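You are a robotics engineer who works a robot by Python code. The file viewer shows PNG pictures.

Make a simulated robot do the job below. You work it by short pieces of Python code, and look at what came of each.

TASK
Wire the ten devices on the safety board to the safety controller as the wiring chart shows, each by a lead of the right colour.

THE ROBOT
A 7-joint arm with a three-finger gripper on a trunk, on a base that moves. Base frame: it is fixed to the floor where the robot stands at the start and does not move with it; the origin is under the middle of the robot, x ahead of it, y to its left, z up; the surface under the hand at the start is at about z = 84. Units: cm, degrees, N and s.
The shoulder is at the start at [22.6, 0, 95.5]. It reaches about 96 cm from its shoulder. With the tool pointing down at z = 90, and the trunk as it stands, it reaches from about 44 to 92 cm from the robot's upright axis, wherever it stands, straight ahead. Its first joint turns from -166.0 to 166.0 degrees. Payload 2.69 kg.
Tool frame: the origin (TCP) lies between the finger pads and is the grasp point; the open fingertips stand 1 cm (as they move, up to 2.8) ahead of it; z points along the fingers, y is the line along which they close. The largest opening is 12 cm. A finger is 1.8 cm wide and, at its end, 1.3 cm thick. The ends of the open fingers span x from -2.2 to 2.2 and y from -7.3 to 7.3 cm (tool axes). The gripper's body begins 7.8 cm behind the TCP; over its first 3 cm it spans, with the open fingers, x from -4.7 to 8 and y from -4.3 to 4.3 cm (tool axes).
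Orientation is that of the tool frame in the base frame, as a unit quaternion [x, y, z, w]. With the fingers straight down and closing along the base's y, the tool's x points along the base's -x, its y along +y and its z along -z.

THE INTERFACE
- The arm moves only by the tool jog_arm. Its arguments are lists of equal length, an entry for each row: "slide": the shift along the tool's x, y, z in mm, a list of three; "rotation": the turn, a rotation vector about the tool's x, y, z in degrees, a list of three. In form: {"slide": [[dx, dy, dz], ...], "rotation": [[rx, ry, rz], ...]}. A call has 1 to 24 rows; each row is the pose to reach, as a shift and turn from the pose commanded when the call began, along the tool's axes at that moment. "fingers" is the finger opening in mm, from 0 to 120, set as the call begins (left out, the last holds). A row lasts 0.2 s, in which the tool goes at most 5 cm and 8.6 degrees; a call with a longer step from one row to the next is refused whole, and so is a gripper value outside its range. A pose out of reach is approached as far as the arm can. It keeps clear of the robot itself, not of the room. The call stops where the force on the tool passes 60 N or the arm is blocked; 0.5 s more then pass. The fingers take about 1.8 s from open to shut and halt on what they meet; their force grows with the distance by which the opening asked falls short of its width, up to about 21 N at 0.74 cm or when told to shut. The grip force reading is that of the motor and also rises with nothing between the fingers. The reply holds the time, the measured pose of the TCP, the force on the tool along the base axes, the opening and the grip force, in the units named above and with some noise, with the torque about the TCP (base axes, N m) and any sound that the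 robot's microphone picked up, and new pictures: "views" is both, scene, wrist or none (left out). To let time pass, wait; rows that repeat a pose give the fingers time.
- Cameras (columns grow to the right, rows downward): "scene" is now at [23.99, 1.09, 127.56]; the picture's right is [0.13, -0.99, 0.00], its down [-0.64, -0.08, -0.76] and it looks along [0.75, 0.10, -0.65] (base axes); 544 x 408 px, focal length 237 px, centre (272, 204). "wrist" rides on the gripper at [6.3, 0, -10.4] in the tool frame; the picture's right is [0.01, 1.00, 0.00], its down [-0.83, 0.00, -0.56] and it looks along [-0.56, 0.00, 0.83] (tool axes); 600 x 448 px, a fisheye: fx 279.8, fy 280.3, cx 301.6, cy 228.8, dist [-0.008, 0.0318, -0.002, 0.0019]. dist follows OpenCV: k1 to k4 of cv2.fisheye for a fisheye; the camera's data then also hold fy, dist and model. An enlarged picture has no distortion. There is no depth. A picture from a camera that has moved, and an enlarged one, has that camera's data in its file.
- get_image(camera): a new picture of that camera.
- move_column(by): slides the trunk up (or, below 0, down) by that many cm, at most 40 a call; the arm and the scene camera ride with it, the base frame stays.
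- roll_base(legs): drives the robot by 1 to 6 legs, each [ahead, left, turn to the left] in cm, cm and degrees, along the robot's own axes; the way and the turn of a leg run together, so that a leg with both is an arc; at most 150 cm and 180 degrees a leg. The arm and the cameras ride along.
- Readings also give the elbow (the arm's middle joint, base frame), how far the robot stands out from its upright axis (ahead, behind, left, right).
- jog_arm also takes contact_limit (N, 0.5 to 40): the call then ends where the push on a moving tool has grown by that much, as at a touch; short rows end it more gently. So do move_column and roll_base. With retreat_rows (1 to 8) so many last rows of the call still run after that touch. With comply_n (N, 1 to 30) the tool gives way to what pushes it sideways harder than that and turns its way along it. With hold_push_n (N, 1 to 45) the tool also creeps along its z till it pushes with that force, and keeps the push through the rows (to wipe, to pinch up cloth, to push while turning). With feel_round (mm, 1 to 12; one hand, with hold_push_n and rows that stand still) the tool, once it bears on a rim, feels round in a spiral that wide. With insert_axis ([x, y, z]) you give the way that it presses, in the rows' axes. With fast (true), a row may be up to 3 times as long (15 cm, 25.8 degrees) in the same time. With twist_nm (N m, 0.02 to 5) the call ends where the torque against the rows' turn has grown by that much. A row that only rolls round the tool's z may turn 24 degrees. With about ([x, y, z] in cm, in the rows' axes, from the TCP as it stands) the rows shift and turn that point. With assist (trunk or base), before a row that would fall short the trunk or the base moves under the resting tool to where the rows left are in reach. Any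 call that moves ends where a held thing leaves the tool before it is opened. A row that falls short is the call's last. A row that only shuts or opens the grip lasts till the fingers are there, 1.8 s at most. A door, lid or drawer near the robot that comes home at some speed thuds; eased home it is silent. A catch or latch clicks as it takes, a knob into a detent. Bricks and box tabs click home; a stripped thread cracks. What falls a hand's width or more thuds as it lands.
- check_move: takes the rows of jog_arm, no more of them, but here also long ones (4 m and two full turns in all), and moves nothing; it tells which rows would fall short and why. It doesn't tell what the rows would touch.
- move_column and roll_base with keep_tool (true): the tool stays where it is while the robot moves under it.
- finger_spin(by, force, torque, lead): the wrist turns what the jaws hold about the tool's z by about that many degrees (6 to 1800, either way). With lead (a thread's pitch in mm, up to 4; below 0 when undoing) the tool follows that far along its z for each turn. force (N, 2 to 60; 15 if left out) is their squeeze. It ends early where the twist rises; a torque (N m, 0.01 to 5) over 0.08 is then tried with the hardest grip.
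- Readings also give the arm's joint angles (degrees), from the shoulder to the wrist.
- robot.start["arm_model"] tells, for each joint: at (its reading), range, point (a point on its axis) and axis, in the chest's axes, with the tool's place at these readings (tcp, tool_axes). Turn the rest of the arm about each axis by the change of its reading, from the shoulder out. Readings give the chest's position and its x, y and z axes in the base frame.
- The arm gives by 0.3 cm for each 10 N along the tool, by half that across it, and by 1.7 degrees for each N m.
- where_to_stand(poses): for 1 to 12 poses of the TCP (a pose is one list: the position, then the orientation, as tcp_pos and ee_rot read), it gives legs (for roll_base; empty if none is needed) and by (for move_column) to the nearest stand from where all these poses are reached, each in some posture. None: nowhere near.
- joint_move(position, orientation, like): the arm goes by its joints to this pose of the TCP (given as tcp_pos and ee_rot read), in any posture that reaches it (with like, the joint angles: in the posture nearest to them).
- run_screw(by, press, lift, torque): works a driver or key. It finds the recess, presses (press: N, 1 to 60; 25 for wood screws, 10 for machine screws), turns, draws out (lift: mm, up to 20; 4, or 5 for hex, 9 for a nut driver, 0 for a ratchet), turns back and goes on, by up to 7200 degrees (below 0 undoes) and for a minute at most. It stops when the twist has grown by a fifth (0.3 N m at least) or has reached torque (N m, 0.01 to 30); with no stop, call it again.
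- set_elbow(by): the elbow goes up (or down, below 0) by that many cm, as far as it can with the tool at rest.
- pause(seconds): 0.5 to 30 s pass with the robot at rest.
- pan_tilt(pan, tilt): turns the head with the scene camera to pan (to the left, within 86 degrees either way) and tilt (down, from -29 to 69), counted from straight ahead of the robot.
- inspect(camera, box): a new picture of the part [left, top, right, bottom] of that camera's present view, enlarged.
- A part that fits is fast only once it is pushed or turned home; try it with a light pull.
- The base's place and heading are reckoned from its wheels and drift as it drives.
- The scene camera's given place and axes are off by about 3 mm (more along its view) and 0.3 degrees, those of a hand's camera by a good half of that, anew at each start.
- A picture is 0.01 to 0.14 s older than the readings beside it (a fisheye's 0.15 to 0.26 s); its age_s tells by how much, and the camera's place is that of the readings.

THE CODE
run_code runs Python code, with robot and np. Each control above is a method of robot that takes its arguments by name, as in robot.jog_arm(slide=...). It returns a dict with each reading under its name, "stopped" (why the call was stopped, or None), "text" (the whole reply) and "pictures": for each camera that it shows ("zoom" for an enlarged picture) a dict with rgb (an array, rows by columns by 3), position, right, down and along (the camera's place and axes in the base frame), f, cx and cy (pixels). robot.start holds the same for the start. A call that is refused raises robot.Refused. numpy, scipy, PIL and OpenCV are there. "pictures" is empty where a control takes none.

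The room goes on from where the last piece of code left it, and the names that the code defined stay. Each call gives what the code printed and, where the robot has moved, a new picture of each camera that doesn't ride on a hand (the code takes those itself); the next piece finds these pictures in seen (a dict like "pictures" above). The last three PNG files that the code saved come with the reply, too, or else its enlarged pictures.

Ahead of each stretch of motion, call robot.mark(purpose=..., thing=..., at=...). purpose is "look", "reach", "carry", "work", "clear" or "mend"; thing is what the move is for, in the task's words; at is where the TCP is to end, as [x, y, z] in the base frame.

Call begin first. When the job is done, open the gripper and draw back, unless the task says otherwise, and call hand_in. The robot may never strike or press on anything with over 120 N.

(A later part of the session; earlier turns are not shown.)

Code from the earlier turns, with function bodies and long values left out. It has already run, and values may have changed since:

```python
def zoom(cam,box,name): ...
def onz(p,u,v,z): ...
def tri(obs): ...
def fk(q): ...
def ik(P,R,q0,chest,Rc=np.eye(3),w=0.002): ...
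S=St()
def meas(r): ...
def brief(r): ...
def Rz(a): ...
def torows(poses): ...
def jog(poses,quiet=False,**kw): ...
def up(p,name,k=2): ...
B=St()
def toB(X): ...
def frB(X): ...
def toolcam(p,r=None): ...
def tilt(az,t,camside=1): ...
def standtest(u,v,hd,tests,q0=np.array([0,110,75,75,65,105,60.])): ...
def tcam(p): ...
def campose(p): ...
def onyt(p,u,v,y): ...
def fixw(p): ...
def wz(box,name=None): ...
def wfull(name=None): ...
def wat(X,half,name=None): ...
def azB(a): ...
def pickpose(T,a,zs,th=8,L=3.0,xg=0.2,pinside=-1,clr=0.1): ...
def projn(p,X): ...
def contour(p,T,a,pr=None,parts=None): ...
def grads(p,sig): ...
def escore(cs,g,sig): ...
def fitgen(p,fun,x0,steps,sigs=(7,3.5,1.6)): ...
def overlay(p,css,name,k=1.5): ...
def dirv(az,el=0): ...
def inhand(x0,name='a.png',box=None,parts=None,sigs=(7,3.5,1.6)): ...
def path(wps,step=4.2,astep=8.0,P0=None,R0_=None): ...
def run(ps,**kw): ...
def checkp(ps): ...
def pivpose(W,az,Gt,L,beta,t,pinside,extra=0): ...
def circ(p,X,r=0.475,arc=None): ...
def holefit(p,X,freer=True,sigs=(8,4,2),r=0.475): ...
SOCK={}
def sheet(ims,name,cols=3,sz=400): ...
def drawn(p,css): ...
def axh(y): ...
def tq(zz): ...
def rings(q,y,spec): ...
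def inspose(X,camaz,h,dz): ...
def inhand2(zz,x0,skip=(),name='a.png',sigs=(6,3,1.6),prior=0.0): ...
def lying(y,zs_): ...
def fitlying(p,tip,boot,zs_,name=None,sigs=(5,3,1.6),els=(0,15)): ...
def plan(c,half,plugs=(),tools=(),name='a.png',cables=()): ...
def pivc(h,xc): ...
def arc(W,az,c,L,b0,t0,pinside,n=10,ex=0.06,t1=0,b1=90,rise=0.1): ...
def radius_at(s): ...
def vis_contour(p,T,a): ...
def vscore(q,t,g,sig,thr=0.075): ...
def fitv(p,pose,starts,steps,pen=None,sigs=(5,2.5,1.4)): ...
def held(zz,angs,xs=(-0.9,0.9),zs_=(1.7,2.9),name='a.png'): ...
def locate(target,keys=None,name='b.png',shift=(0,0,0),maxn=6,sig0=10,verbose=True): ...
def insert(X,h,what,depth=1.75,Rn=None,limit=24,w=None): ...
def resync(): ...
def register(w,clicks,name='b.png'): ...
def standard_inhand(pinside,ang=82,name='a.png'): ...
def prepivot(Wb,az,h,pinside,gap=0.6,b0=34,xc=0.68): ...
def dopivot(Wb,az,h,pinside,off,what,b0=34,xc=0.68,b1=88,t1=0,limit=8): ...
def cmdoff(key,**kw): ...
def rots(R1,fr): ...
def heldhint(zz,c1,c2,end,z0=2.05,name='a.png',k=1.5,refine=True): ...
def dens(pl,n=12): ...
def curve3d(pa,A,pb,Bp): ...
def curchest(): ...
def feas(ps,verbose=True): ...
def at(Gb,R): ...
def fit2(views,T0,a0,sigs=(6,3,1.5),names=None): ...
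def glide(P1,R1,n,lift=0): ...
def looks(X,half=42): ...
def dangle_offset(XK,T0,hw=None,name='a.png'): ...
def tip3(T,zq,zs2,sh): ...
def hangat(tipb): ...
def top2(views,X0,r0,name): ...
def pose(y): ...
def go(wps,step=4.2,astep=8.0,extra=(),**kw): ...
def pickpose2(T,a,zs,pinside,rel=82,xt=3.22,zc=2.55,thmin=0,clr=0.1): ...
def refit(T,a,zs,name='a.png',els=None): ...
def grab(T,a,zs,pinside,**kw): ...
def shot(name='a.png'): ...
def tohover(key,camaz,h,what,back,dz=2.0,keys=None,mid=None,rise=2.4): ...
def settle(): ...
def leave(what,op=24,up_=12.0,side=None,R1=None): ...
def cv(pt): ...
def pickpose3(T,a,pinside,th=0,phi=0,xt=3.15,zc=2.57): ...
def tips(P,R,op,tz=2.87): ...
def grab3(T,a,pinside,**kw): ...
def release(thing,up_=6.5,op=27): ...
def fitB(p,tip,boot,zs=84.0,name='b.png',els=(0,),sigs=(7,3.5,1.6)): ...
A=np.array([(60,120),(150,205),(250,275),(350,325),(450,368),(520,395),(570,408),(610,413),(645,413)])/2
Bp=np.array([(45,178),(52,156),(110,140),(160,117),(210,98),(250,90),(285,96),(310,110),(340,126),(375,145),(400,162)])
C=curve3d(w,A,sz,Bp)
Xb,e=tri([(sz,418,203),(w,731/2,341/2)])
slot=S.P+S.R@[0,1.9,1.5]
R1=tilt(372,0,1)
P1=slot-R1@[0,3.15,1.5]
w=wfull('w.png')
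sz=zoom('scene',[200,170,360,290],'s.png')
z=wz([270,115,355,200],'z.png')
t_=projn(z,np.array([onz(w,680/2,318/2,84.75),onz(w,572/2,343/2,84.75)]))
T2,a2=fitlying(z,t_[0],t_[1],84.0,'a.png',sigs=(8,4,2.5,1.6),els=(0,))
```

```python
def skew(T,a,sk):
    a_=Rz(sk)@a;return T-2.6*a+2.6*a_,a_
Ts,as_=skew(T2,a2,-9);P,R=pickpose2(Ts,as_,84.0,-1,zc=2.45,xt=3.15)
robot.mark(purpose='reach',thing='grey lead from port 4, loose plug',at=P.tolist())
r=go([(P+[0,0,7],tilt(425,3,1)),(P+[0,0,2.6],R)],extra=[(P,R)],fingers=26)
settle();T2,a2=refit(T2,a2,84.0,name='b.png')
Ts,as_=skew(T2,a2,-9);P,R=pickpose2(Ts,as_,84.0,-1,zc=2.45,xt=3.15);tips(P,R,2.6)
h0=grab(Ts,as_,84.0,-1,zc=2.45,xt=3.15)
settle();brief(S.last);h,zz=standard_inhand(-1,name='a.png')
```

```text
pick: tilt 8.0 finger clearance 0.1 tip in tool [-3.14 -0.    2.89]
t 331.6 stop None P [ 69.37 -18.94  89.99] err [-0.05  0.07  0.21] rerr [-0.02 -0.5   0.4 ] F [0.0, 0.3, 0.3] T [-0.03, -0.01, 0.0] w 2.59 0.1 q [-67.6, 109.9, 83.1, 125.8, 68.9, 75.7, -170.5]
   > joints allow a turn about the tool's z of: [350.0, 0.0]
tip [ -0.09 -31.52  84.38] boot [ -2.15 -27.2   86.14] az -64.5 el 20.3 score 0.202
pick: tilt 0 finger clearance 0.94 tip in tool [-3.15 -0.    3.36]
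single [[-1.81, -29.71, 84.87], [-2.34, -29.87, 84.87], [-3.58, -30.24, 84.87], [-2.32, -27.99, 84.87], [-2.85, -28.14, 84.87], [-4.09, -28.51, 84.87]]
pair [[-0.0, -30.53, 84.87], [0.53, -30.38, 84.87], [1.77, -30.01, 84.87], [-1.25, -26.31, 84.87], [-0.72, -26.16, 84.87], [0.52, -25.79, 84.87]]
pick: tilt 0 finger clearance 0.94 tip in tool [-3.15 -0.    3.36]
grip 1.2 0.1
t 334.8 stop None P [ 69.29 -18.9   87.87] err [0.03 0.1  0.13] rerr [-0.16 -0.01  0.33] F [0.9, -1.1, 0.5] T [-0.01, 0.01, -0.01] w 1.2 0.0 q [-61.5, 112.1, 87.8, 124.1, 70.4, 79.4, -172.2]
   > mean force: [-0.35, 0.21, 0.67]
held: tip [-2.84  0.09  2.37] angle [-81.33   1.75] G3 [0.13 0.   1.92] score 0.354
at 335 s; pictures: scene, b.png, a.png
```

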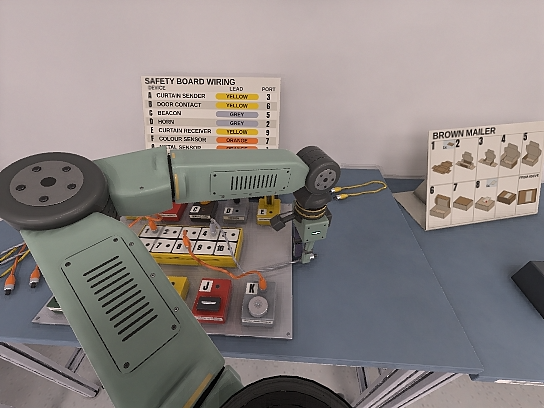

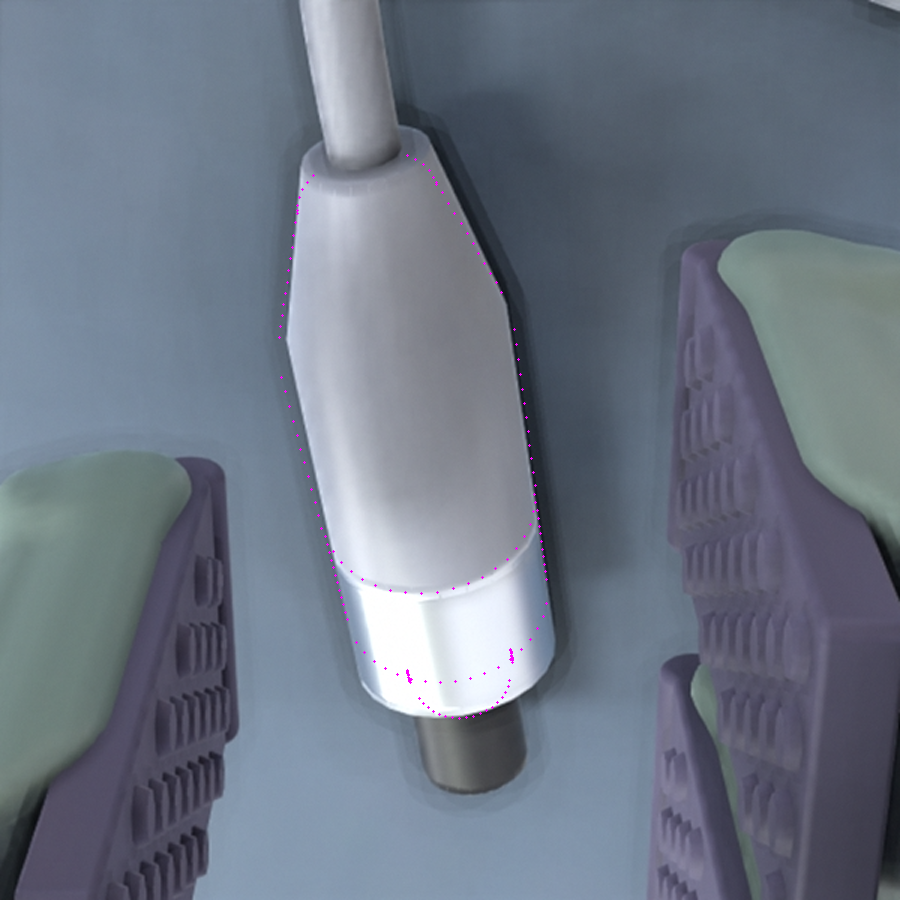

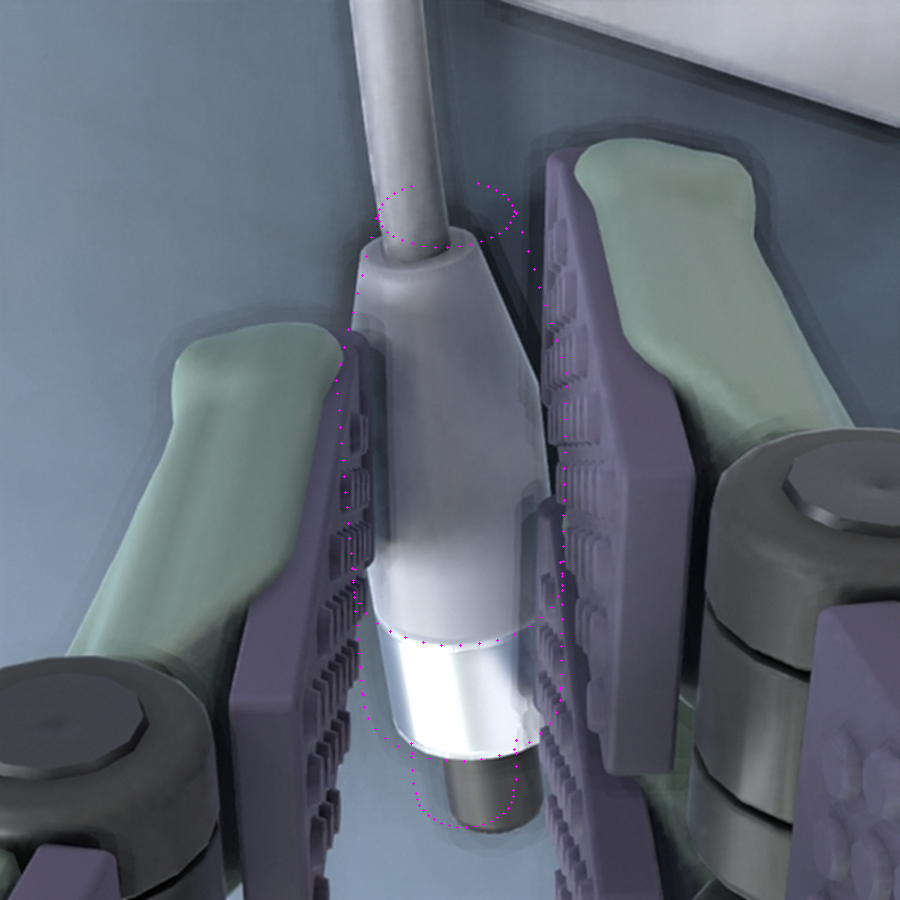

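```python
def refit(T,a,zs,name='a.png',el=None,half=50,minsc=0.27,maxd=0.7):
    z=wat(T-2.5*a,half);el=abs(np.degrees(np.arcsin(-a[2]))) if el is None else el
    az=np.degrees(np.arctan2(a[1],a[0]));ah=np.array([np.cos(np.radians(az)),np.sin(np.radians(az))]);best=None
    for d,sg in ((0,(8,4,2.5,1.6)),(0,(4,2.5,1.6)),(0.25,(5,2.5,1.6)),(-0.25,(5,2.5,1.6))):
        x,sc=fitgen(z,lambda y:contour(z,*lying([y[0],y[1],y[2],el],zs)),[T[0]+d*ah[0],T[1]+d*ah[1],az],[.12,.12,3],sigs=sg)
        if best is None or sc>best[1]: best=(x,sc)
    x,sc=best;T1,a1=lying([*x,el],zs)
    print('refit tip',toB(T1),'az',round(azB(a1),1),'el',round(el,1),'score',round(sc,3),'moved',B.R.T@(T1-T))
    overlay(z,[contour(z,T1,a1)],name)
    if sc<minsc or np.linalg.norm(T1-T)>maxd: raise RuntimeError('poor fit')
    return T1,a1
robot.mark(purpose='mend',thing='grey lead from port 4, loose plug',at=(S.P-[0,0,0.6]).tolist())
r=jog([(S.P,S.R)],fingers=26,quiet=True);settle()
T2=frB([0.26,-31.81,84.75]);a2=B.R@dirv(-63.1)
T2,a2=refit(T2,a2,84.0,name='b.png',el=0)
Ts,as_=skew(T2,a2,-9);P,R=pickpose2(Ts,as_,84.0,-1,zc=2.45,xt=3.15);tips(P,R,2.6)
e=meas(S.last)[0]-S.P;print(e);P=P-0.6*e
r=jog([(P+[0,0,0.35],rots(R,[0.7])[0]),(P,R)],contact_limit=4)
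if not r['stopped']:
    r=jog([(S.P,S.R)],fingers=12,quiet=True)
    settle();brief(S.last);h,zz=standard_inhand(-1,name='a.png')
```

```text
refit tip [  0.67 -31.69  84.75] az -64.2 el 0 score 0.26 moved [0.41 0.12 0.  ]
Traceback (most recent call last):
  File "code155", line 15, in <module>
    T2,a2=refit(T2,a2,84.0,name='b.png',el=0)
          ~~~~~^^^^^^^^^^^^^^^^^^^^^^^^^^^^^^
  File "code155", line 10, in refit
    if sc<minsc or np.linalg.norm(T1-T)>maxd: raise RuntimeError('poor fit')
                                              ^^^^^^^^^^^^^^^^^^^^^^^^^^^^^^
RuntimeError: poor fit
at 336 s; pictures: scene, b.png
```

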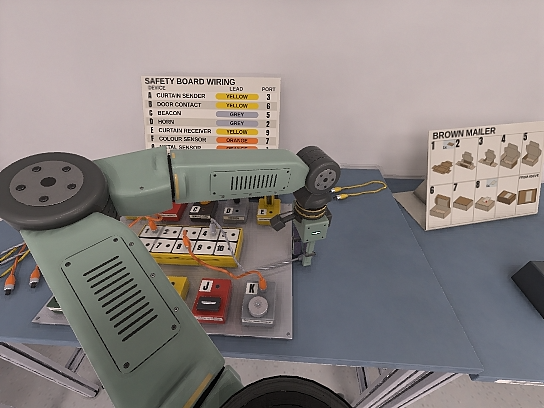

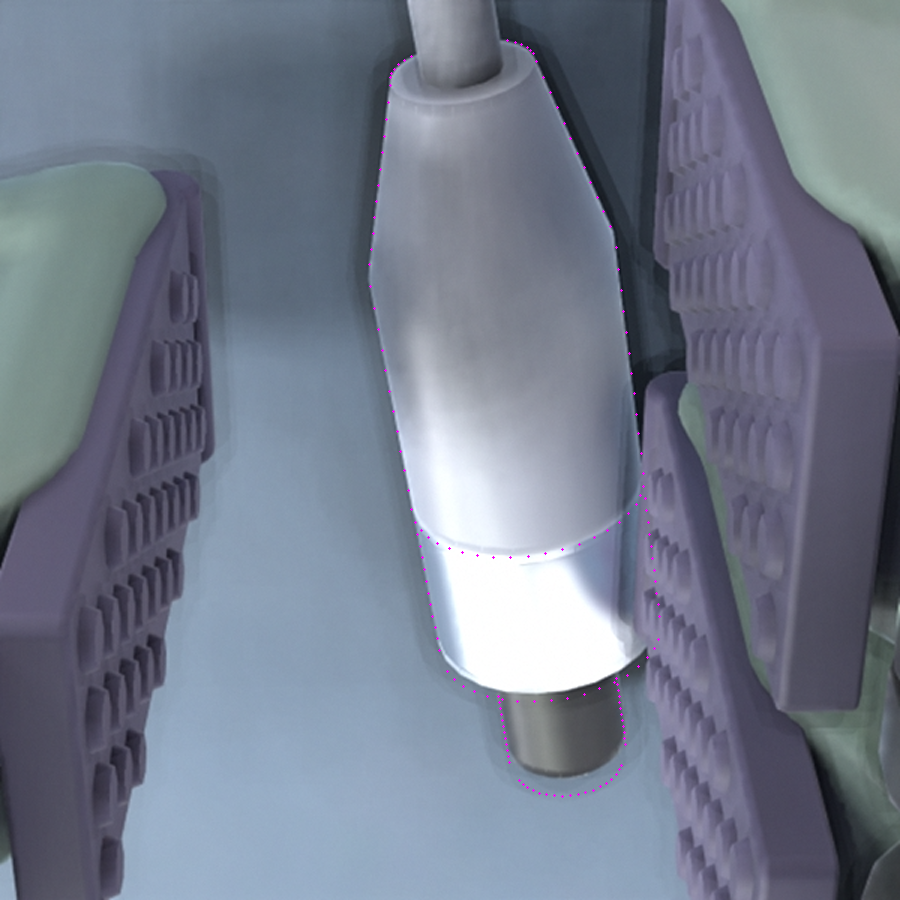

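```python
T2=frB([0.62,-31.6,84.75]);a2=B.R@dirv(-64.2)
Ts,as_=skew(T2,a2,-8);P,R=pickpose2(Ts,as_,84.0,-1,zc=2.45,xt=3.15)
r=jog([(P+[0,0,0.65],rots(R,[0.5])[0]),(P+[0,0,0.55],R)]);settle()
T2,a2=refit(T2,a2,84.0,name='b.png',el=0,minsc=0.2)
```

```text
pick: tilt 8.0 finger clearance 0.1 tip in tool [-3.14  0.    2.89]
t 337.2 stop None P [ 69.83 -18.67  87.98] err [-0.03  0.19  0.25] rerr [ 0.21 -0.25  0.46] F [1.0, 0.5, 0.1] T [0.02, 0.02, -0.01] w 2.59 0.1 q [-66.8, 108.7, 85.9, 125.6, 71.4, 74.7, -170.5]
   > joints allow a turn about the tool's z of: [340.0, 0.0]
refit tip [  0.64 -31.69  84.75] az -63.8 el 0 score 0.267 moved [ 0.02 -0.09  0.  ]
at 338 s; pictures: scene, b.png
```

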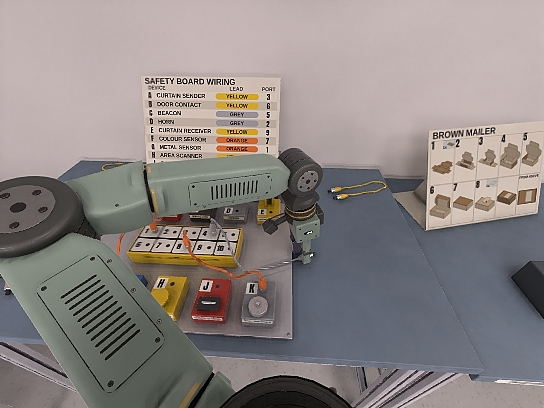

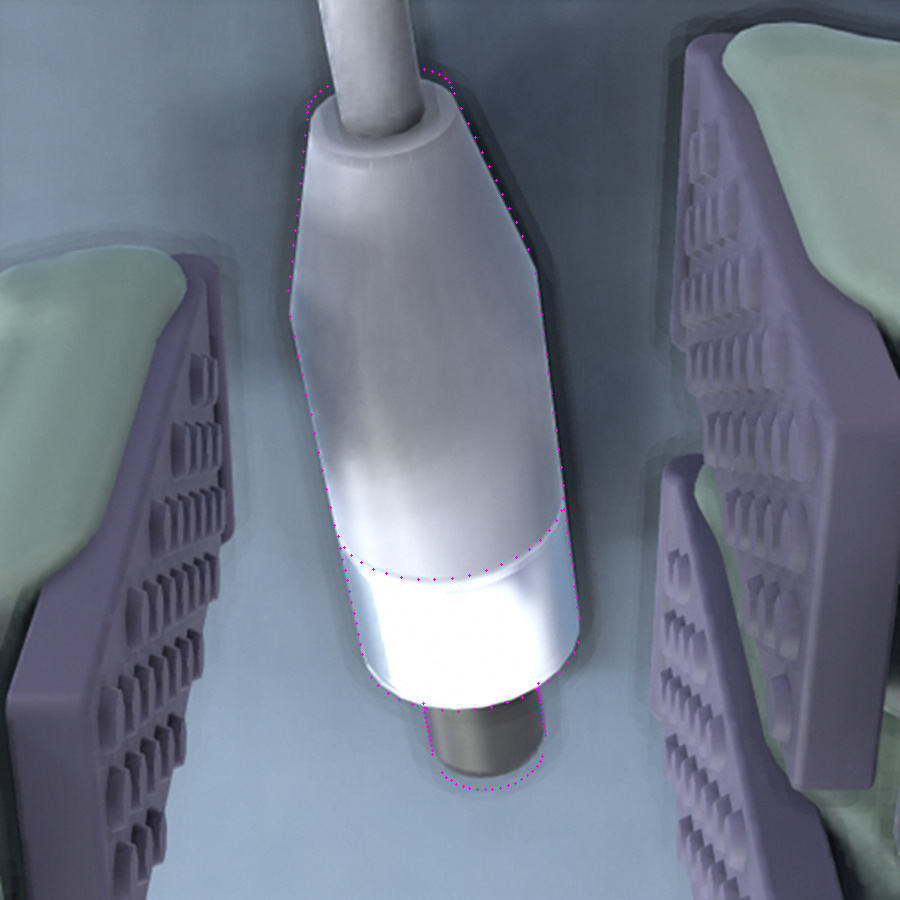

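```python
T2,a2=refit(T2,a2,84.0,name='b.png',el=6,minsc=0.2)
Ts,as_=skew(T2,B.R@dirv(-63.8),-8);Ts[2]=84.8;P,R=pickpose2(Ts,as_,84.0,-1,zc=2.45,xt=3.15)
e=meas(S.last)[0]-S.P;P=P-0.5*e
r=jog([(P,R)],contact_limit=4)
if not r['stopped']:
    r=jog([(S.P,S.R)],fingers=12,quiet=True)
    settle();brief(S.last);h,zz=standard_inhand(-1,ang=78,name='a.png')
```

```text
refit tip [  0.59 -31.61  84.63] az -64.4 el 6 score 0.295 moved [-0.05  0.08 -0.12]
pick: tilt 8.0 finger clearance 0.1 tip in tool [-3.14 -0.    2.84]
t 338.4 stop None P [ 69.72 -18.93  87.38] err [-0.1   0.05  0.34] rerr [ 0.21 -0.25  0.06] F [-0.1, 0.1, 0.1] T [0.0, 0.03, 0.01] w 2.59 0.0 q [-66.4, 108.5, 86.9, 125.8, 72.2, 74.1, -170.9]
   > joints allow a turn about the tool's z of: [340.0, 0.0]
t 339.8 stop None P [ 69.72 -18.92  87.39] err [-0.1   0.06  0.35] rerr [-0.2  -0.2  -0.11] F [-0.3, -0.2, -0.3] T [0.01, -0.03, 0.01] w 1.49 6.0 q [-66.7, 108.2, 86.7, 125.9, 72.1, 73.9, -170.7]
   > mean force: [-0.13, 0.12, 0.05]
held: tip [-3.09  0.02  3.19] angle [-77.86   0.29] G3 [-0.15  0.    2.56] score 0.815
at 340 s; pictures: scene, b.png, a.png
```

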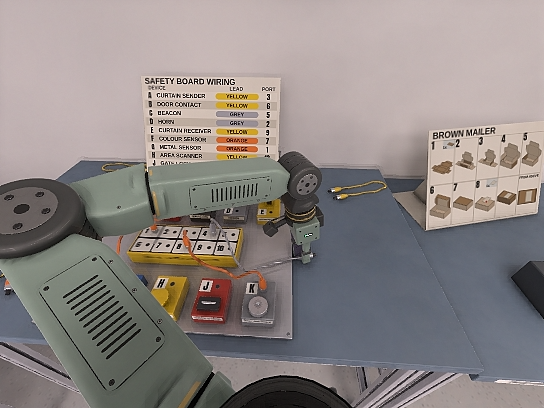

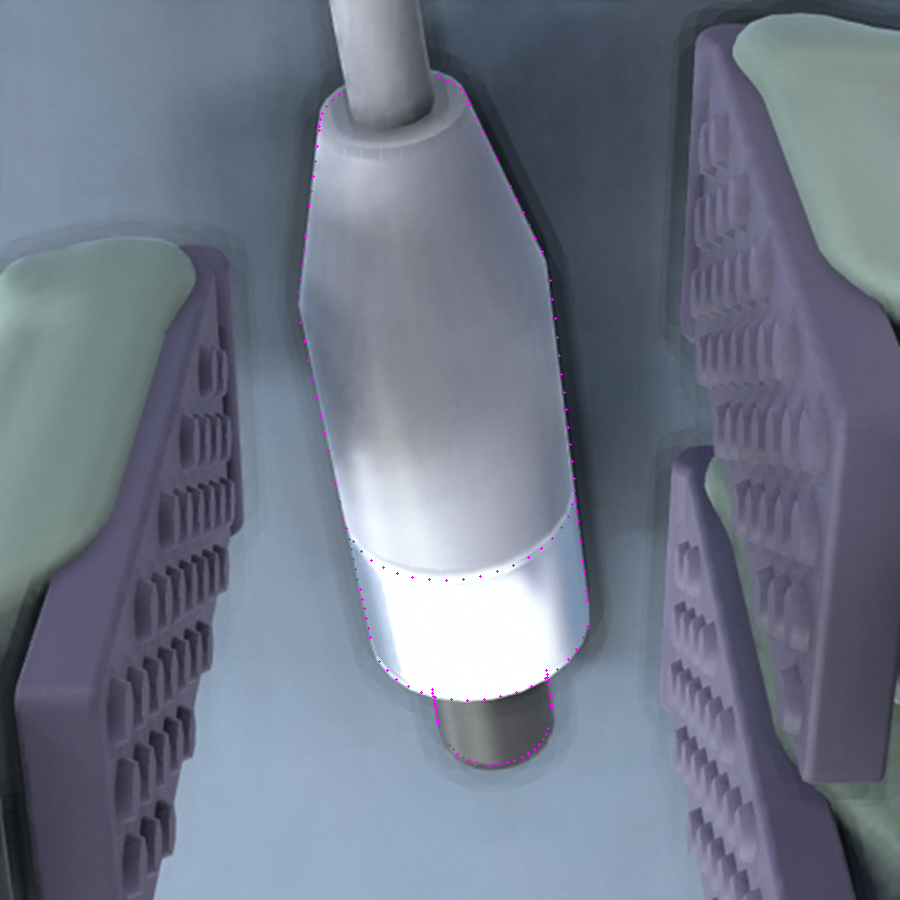

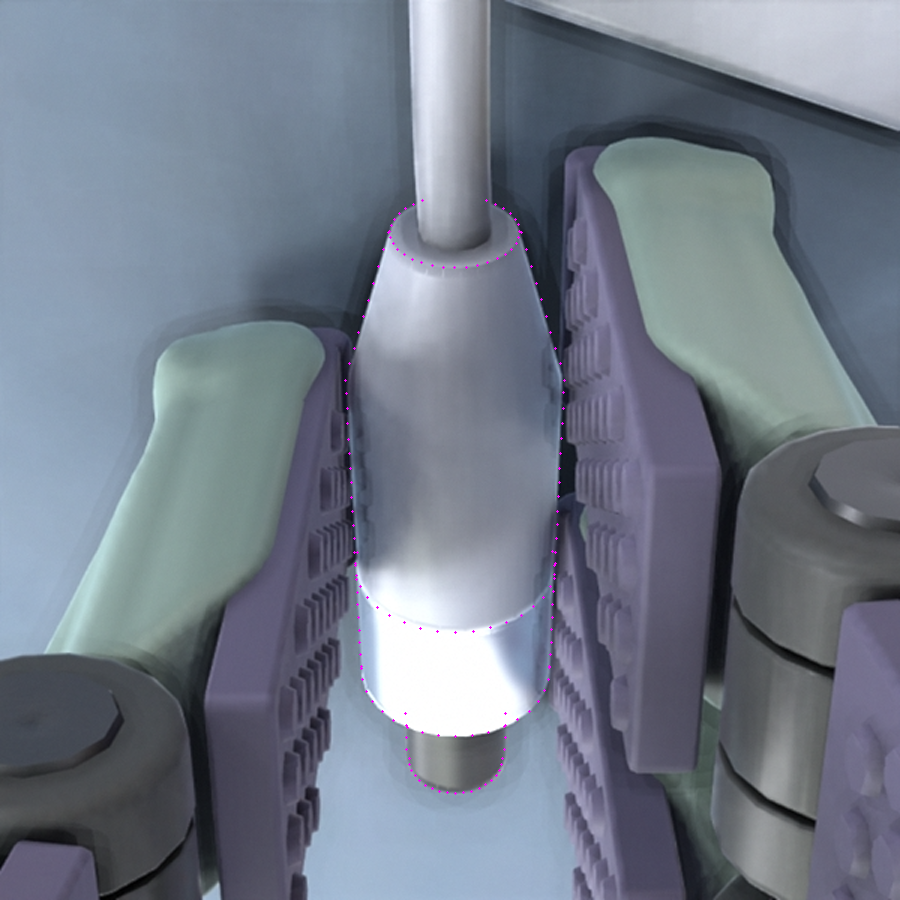

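```python
P=S.P-[0,0,0.22]
r=jog([(P,S.R),(P,S.R)],fingers=15.8);r=jog([(P,S.R)],fingers=12,quiet=True)
settle();brief(S.last);h,zz=standard_inhand(-1,ang=79,name='a.png')
def elbows(ps):
    c,Rc_=curchest();q=np.array(S.last['joint angles'],float);out=[]
    for P,R in ps:
        q,e=ik(P,R,q,c,Rc_);pts=fk(q)[2];out.append(toB(c+Rc_@pts[3]))
    out=np.array(out);return out[np.argmin(out[:,2])]
Wb=[-1.0,-12.17,87.92];Pp,Rp=prepivot(Wb,90,h,-1)
wps=[(S.P+[0,0,2.5]+B.R@[0.8,-0.6,0],tilt(450,6,1)),(frB([2.0,-30,91.5]),tilt(375,2,1)),(frB([1.0,-26,92.5]),tilt(305,-6,1)),(Pp,Rp)]
ps=path(wps);print(feas(ps[::3]),elbows(ps),toB(np.array(S.last['elbow'])))
```

```text
t 340.8 stop None P [ 69.85 -18.93  87.11] err [0.03 0.05 0.29] rerr [-0.2  -0.2  -0.11] F [0.0, -0.2, -0.4] T [0.05, 0.03, 0.01] w 1.59 0.7 q [-66.7, 108.1, 87.1, 126.0, 72.5, 73.6, -170.7]
   > joints allow a turn about the tool's z of: [340.0, 0.0]
t 341.9 stop None P [ 69.85 -18.93  87.11] err [0.03 0.05 0.29] rerr [-0.2  -0.2  -0.11] F [-0.1, 0.5, -0.7] T [-0.02, 0.0, 0.0] w 1.48 7.8 q [-66.7, 108.1, 87.1, 126.0, 72.5, 73.6, -170.7]
   > mean force: [0.05, 0.03, -0.12]
held: tip [-2.97  0.01  2.91] angle [-79.63   0.23] G3 [-0.02  0.    2.37] score 0.841
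[ -0.62 -28.66  87.46] [ -66.  108.   87.  125.   72.   75. -167.] 0.0
[  0.32 -29.29  89.78] [ -62.  107.   84.  120.   69.   82. -143.] 0.0
[  1.16 -29.67  90.62] [ -59.  105.   82.  117.   70.   87. -121.] 0.0
[  1.8  -29.93  91.14] [-56. 104.  81. 115.  71.  91. -98.] 0.0
[  1.99 -29.98  91.58] [-55. 102.  80. 114.  73.  94. -76.] 0.0
[  1.78 -29.32  92.03] [-57. 100.  77. 117.  75.  95. -54.] 0.0
[  1.38 -27.79  92.39] [-60.  97.  74. 119.  77.  96. -29.] 0.0
[  0.91 -25.48  92.48] [-65.  92.  71. 121.  78.  97.  -3.] 0.0
[ -0.25 -18.93  91.91] [-77.  81.  67. 119.  75.  99.  30.] 0.0
0.00041436497529585636 [-29.37  10.13  96.51] [-21.2    5.04 114.44]
at 342 s; pictures: scene, a.png
```

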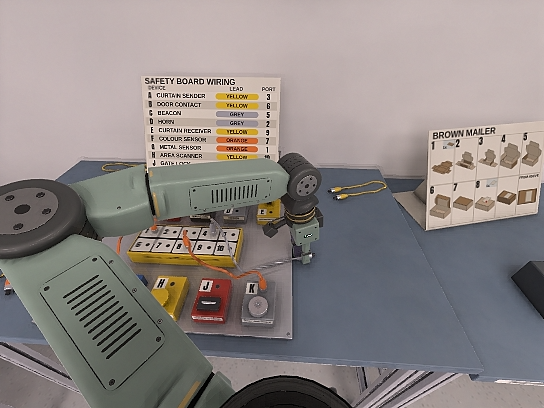

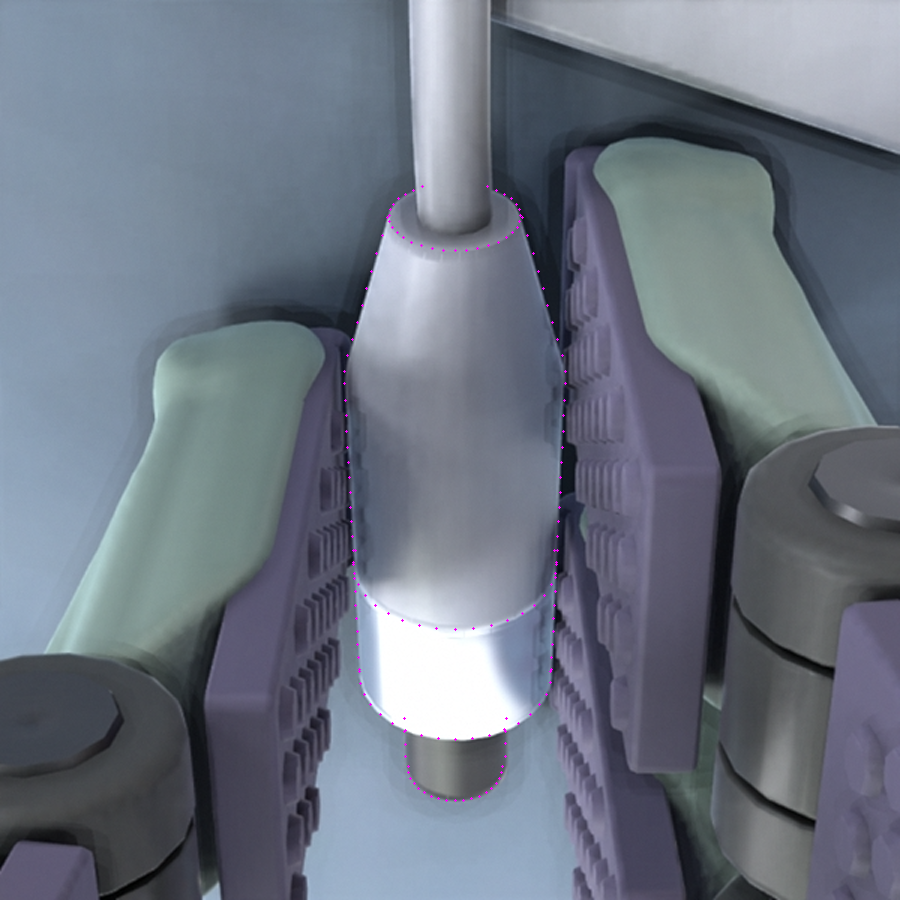

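```python
S.P=S.P+np.array([-0.09,0.13,0.22])
def jog(poses,quiet=False,**kw):
    sl,ro=torows(poses)
    r=robot.jog_arm(slide=sl,rotation=ro,**kw)
    S.last=r;S.log.append(r['text'])
    if r['stopped']: S.P,S.R=meas(r)
    else: S.P,S.R=np.array(poses[-1][0],float),poses[-1][1]
    if not quiet or r['stopped'] or 'heard' in r['text']: brief(r)
    return r
def trim(g=0.4):
    """pull my record of the commanded place toward the readings (free air only)"""
    e=meas(S.last)[0]-S.P
    if np.linalg.norm(e)<0.6: S.P=S.P+g*e
wps=[(S.P+[0,0,2.5]+B.R@[0.8,-0.6,0],tilt(450,6,1)),(frB([2.0,-30,91.5]),tilt(375,2,1)),(frB([1.0,-26,92.5]),tilt(305,-6,1)),(Pp,Rp)]
robot.mark(purpose='carry',thing='grey lead from port 4, second plug',at=Pp.tolist())
r=go(wps)
settle();h,zz=standard_inhand(-1,ang=79,name='a.png');off=cmdoff('10',keys=['10','E','D','J']);w=wfull('w.png')
```

```text
t 348.3 stop None P [72.01 -5.22 91.69] err [-0.13 -0.02  0.25] rerr [ 0.   -0.33  0.06] F [0.2, 0.0, -0.1] T [0.04, 0.0, -0.01] w 1.52 8.2 q [-83.0, 79.7, 67.9, 115.7, 70.8, 99.5, 49.4]
   > joints allow a turn about the tool's z of: [120.0, -200.0]
held: tip [-3.08  0.03  3.  ] angle [-81.15   0.56] G3 [-0.12  0.    2.54] score 0.768
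   10 [0.01 0.07 0.  ] 0.459 0.38 True
   E [0.01 0.11 0.  ] 0.458 0.47 True
   D [0.03 0.11 0.  ] 0.457 0.51 True
   J [-0.05  0.1   0.  ] 0.461 0.41 True
offset of 10 [0.01 0.07 0.02] from ['10', 'E', 'D', 'J']
commanded offset [-0.1   0.13 -0.24]
at 349 s; pictures: scene, a.png, b.png, w.png
```

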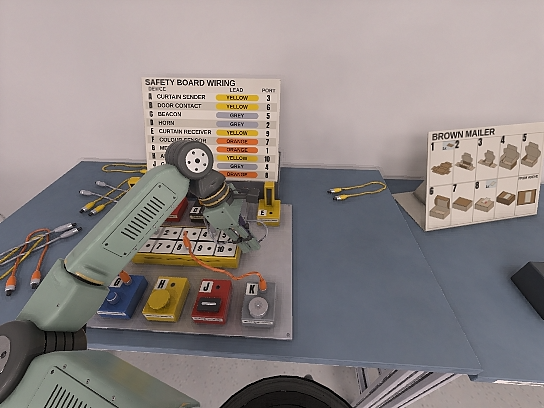

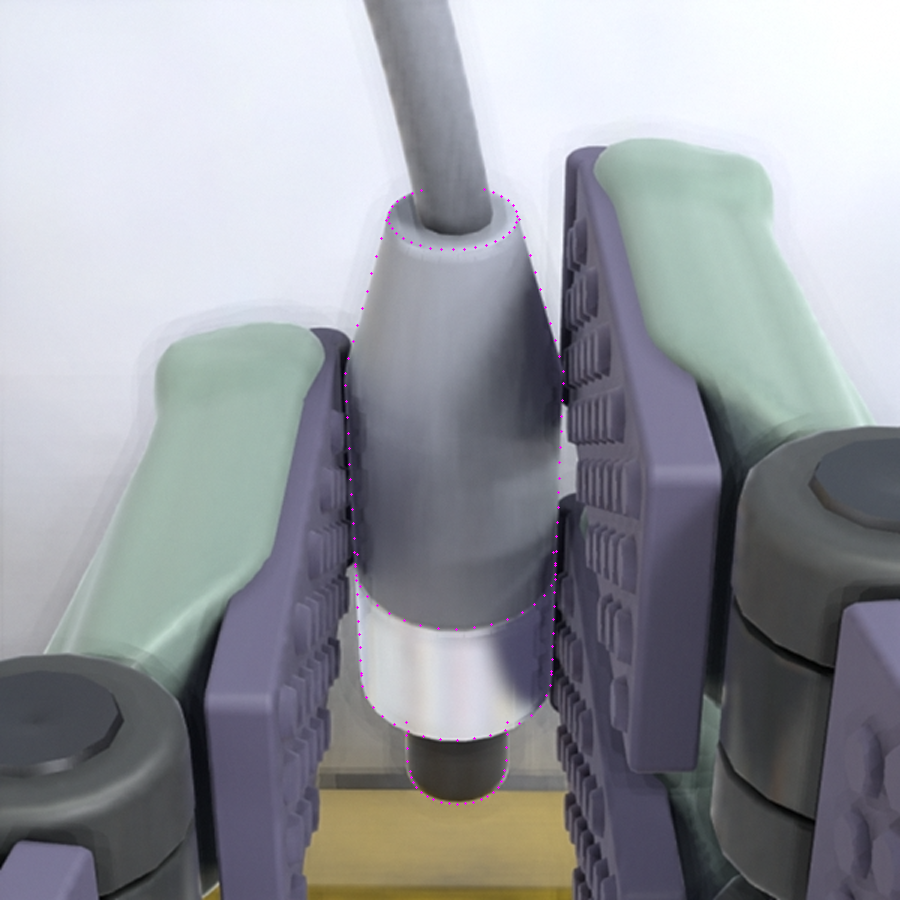

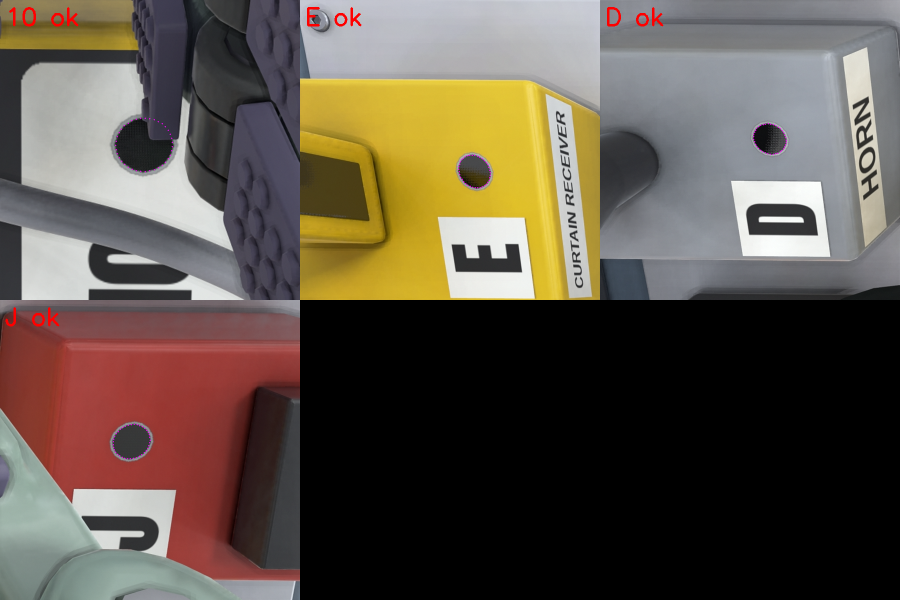

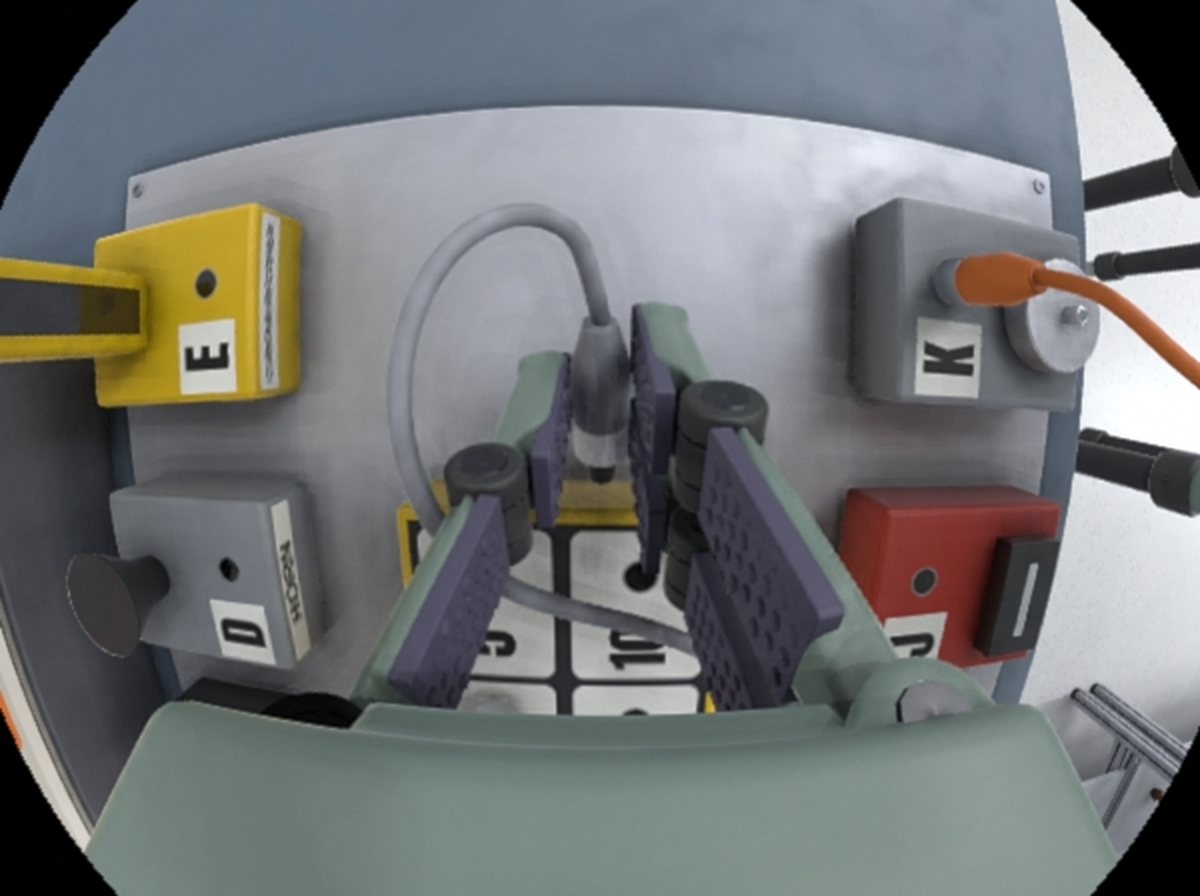

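```python
h=np.array([-3.03,0.02,2.93,-80.5,0])
r=dopivot(Wb,90,h,-1,off,'grey lead from port 4, second plug',b1=86)
settle();zz=shot('a.png');w=wfull('w.png');sz=zoom('scene',[170,180,300,300],'s.png')
```

```text
t 351.4 stop None P [72.28 -4.05 92.63] err [ 0.01 -0.16 -0.03] rerr [-0.28 -0.38 -0.11] F [-0.7, -3.5, -0.6] T [-0.19, 0.02, -0.03] w 1.5 8.5 q [-80.1, 98.7, 74.6, 119.7, 75.0, 98.3, 44.0]
   > joints allow a turn about the tool's z of: [130.0, -110.0]
at 352 s; pictures: scene, a.png, w.png, s.png
```

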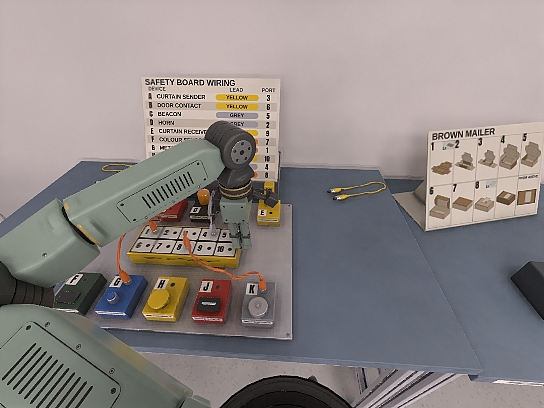

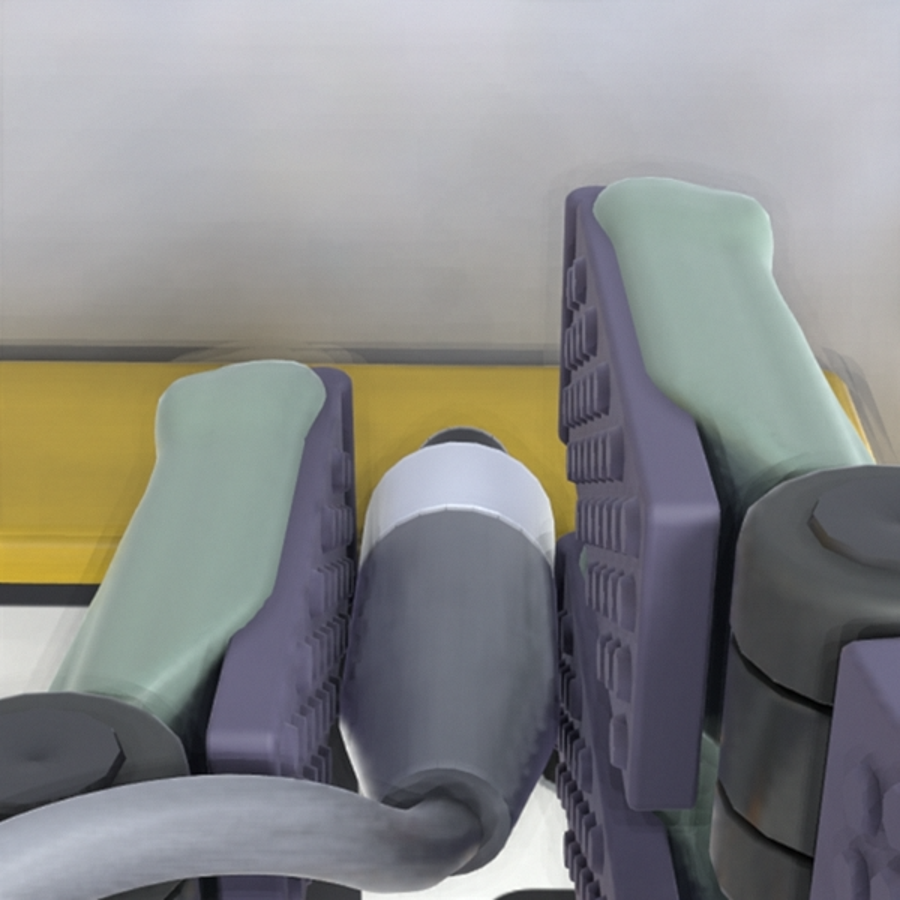

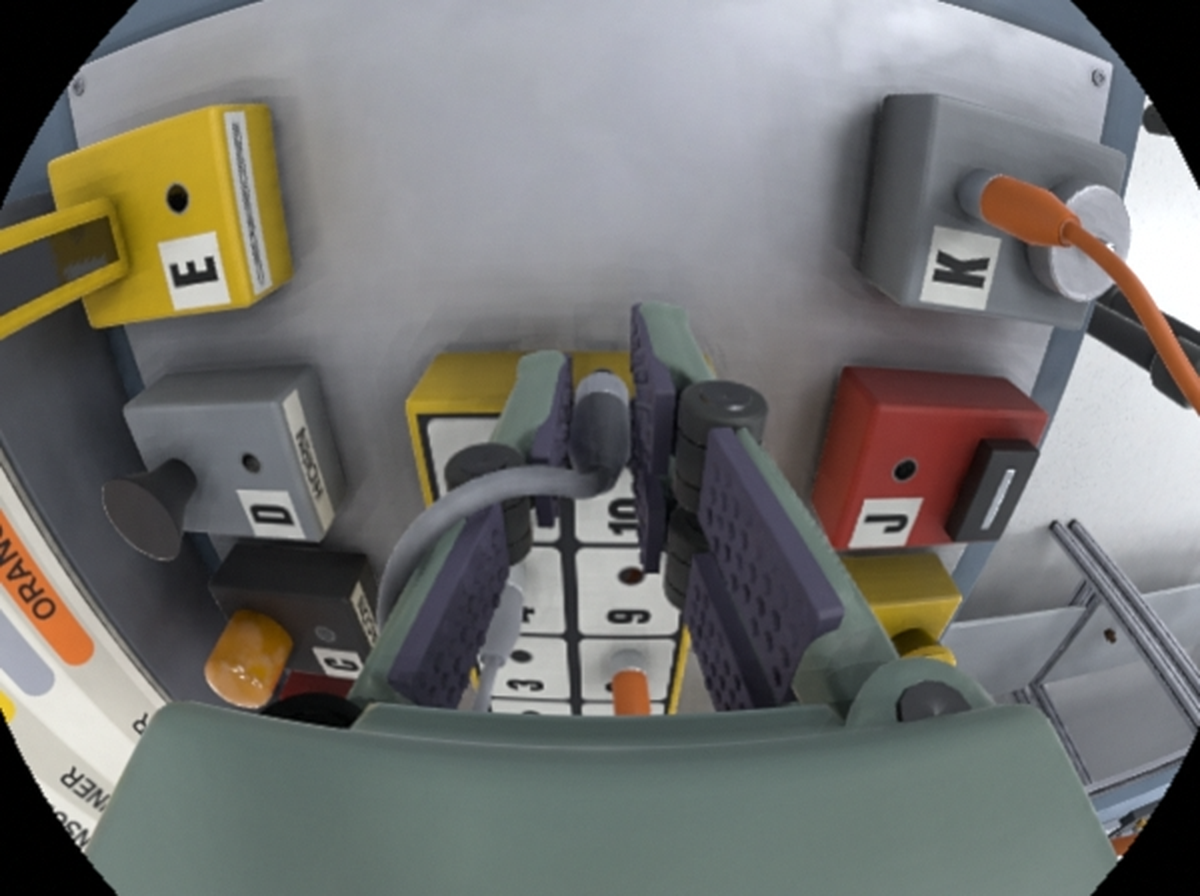

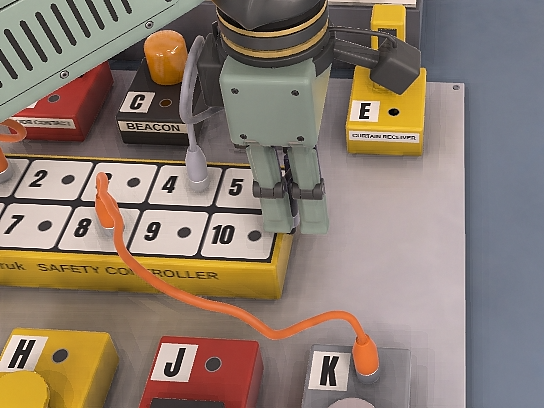

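```python
h=heldhint(zz,441,505,767,z0=1.85,name='c.png');h[1]=0.02;h[4]=0
P1,R1=inspose(frB(SOCK['J']),385,h,2.0)
XJ,zz=tohover('J',385,h,'grey lead from port 4, second plug to device J',B.R@[0,-1,0],keys=['J','10','9','5','H','3','7'],mid=[(frB([-6.5,-12.5,95.2]),rots(R1,[0.55])[0])],rise=2.2)
sz=zoom('scene',[130,170,310,305],'s.png');zz=shot('a.png')
```

```text
hint fit [-0.83  0.02  1.84  0.05  0.  ] [-0.23  0.31 -0.08 -0.07]
held: tip [-0.84  0.07  4.84] angle [0.   1.49] G3 [-0.84 -0.01  1.84]
t 356.2 stop None P [63.05  2.01 94.65] err [-0.07  0.01 -0.19] rerr [ 0.   -0.    0.17] F [0.2, -0.8, -0.9] T [-0.04, 0.0, 0.0] w 1.5 21.0 q [-102.3, 108.7, 70.5, 132.0, 63.3, 91.2, -62.6]
   > joints allow a turn about the tool's z of: [240.0, -20.0]
   J [-0.09  0.46  0.  ] 0.464 0.37 True
   10 [-0.08  0.49  0.  ] 0.46 0.47 True
   H [-0.05  0.46  0.  ] 0.464 0.43 True
offset of J [-0.08  0.46  0.  ] from ['J', '10', 'H']
at 357 s; pictures: scene, w.png, s.png, a.png
```

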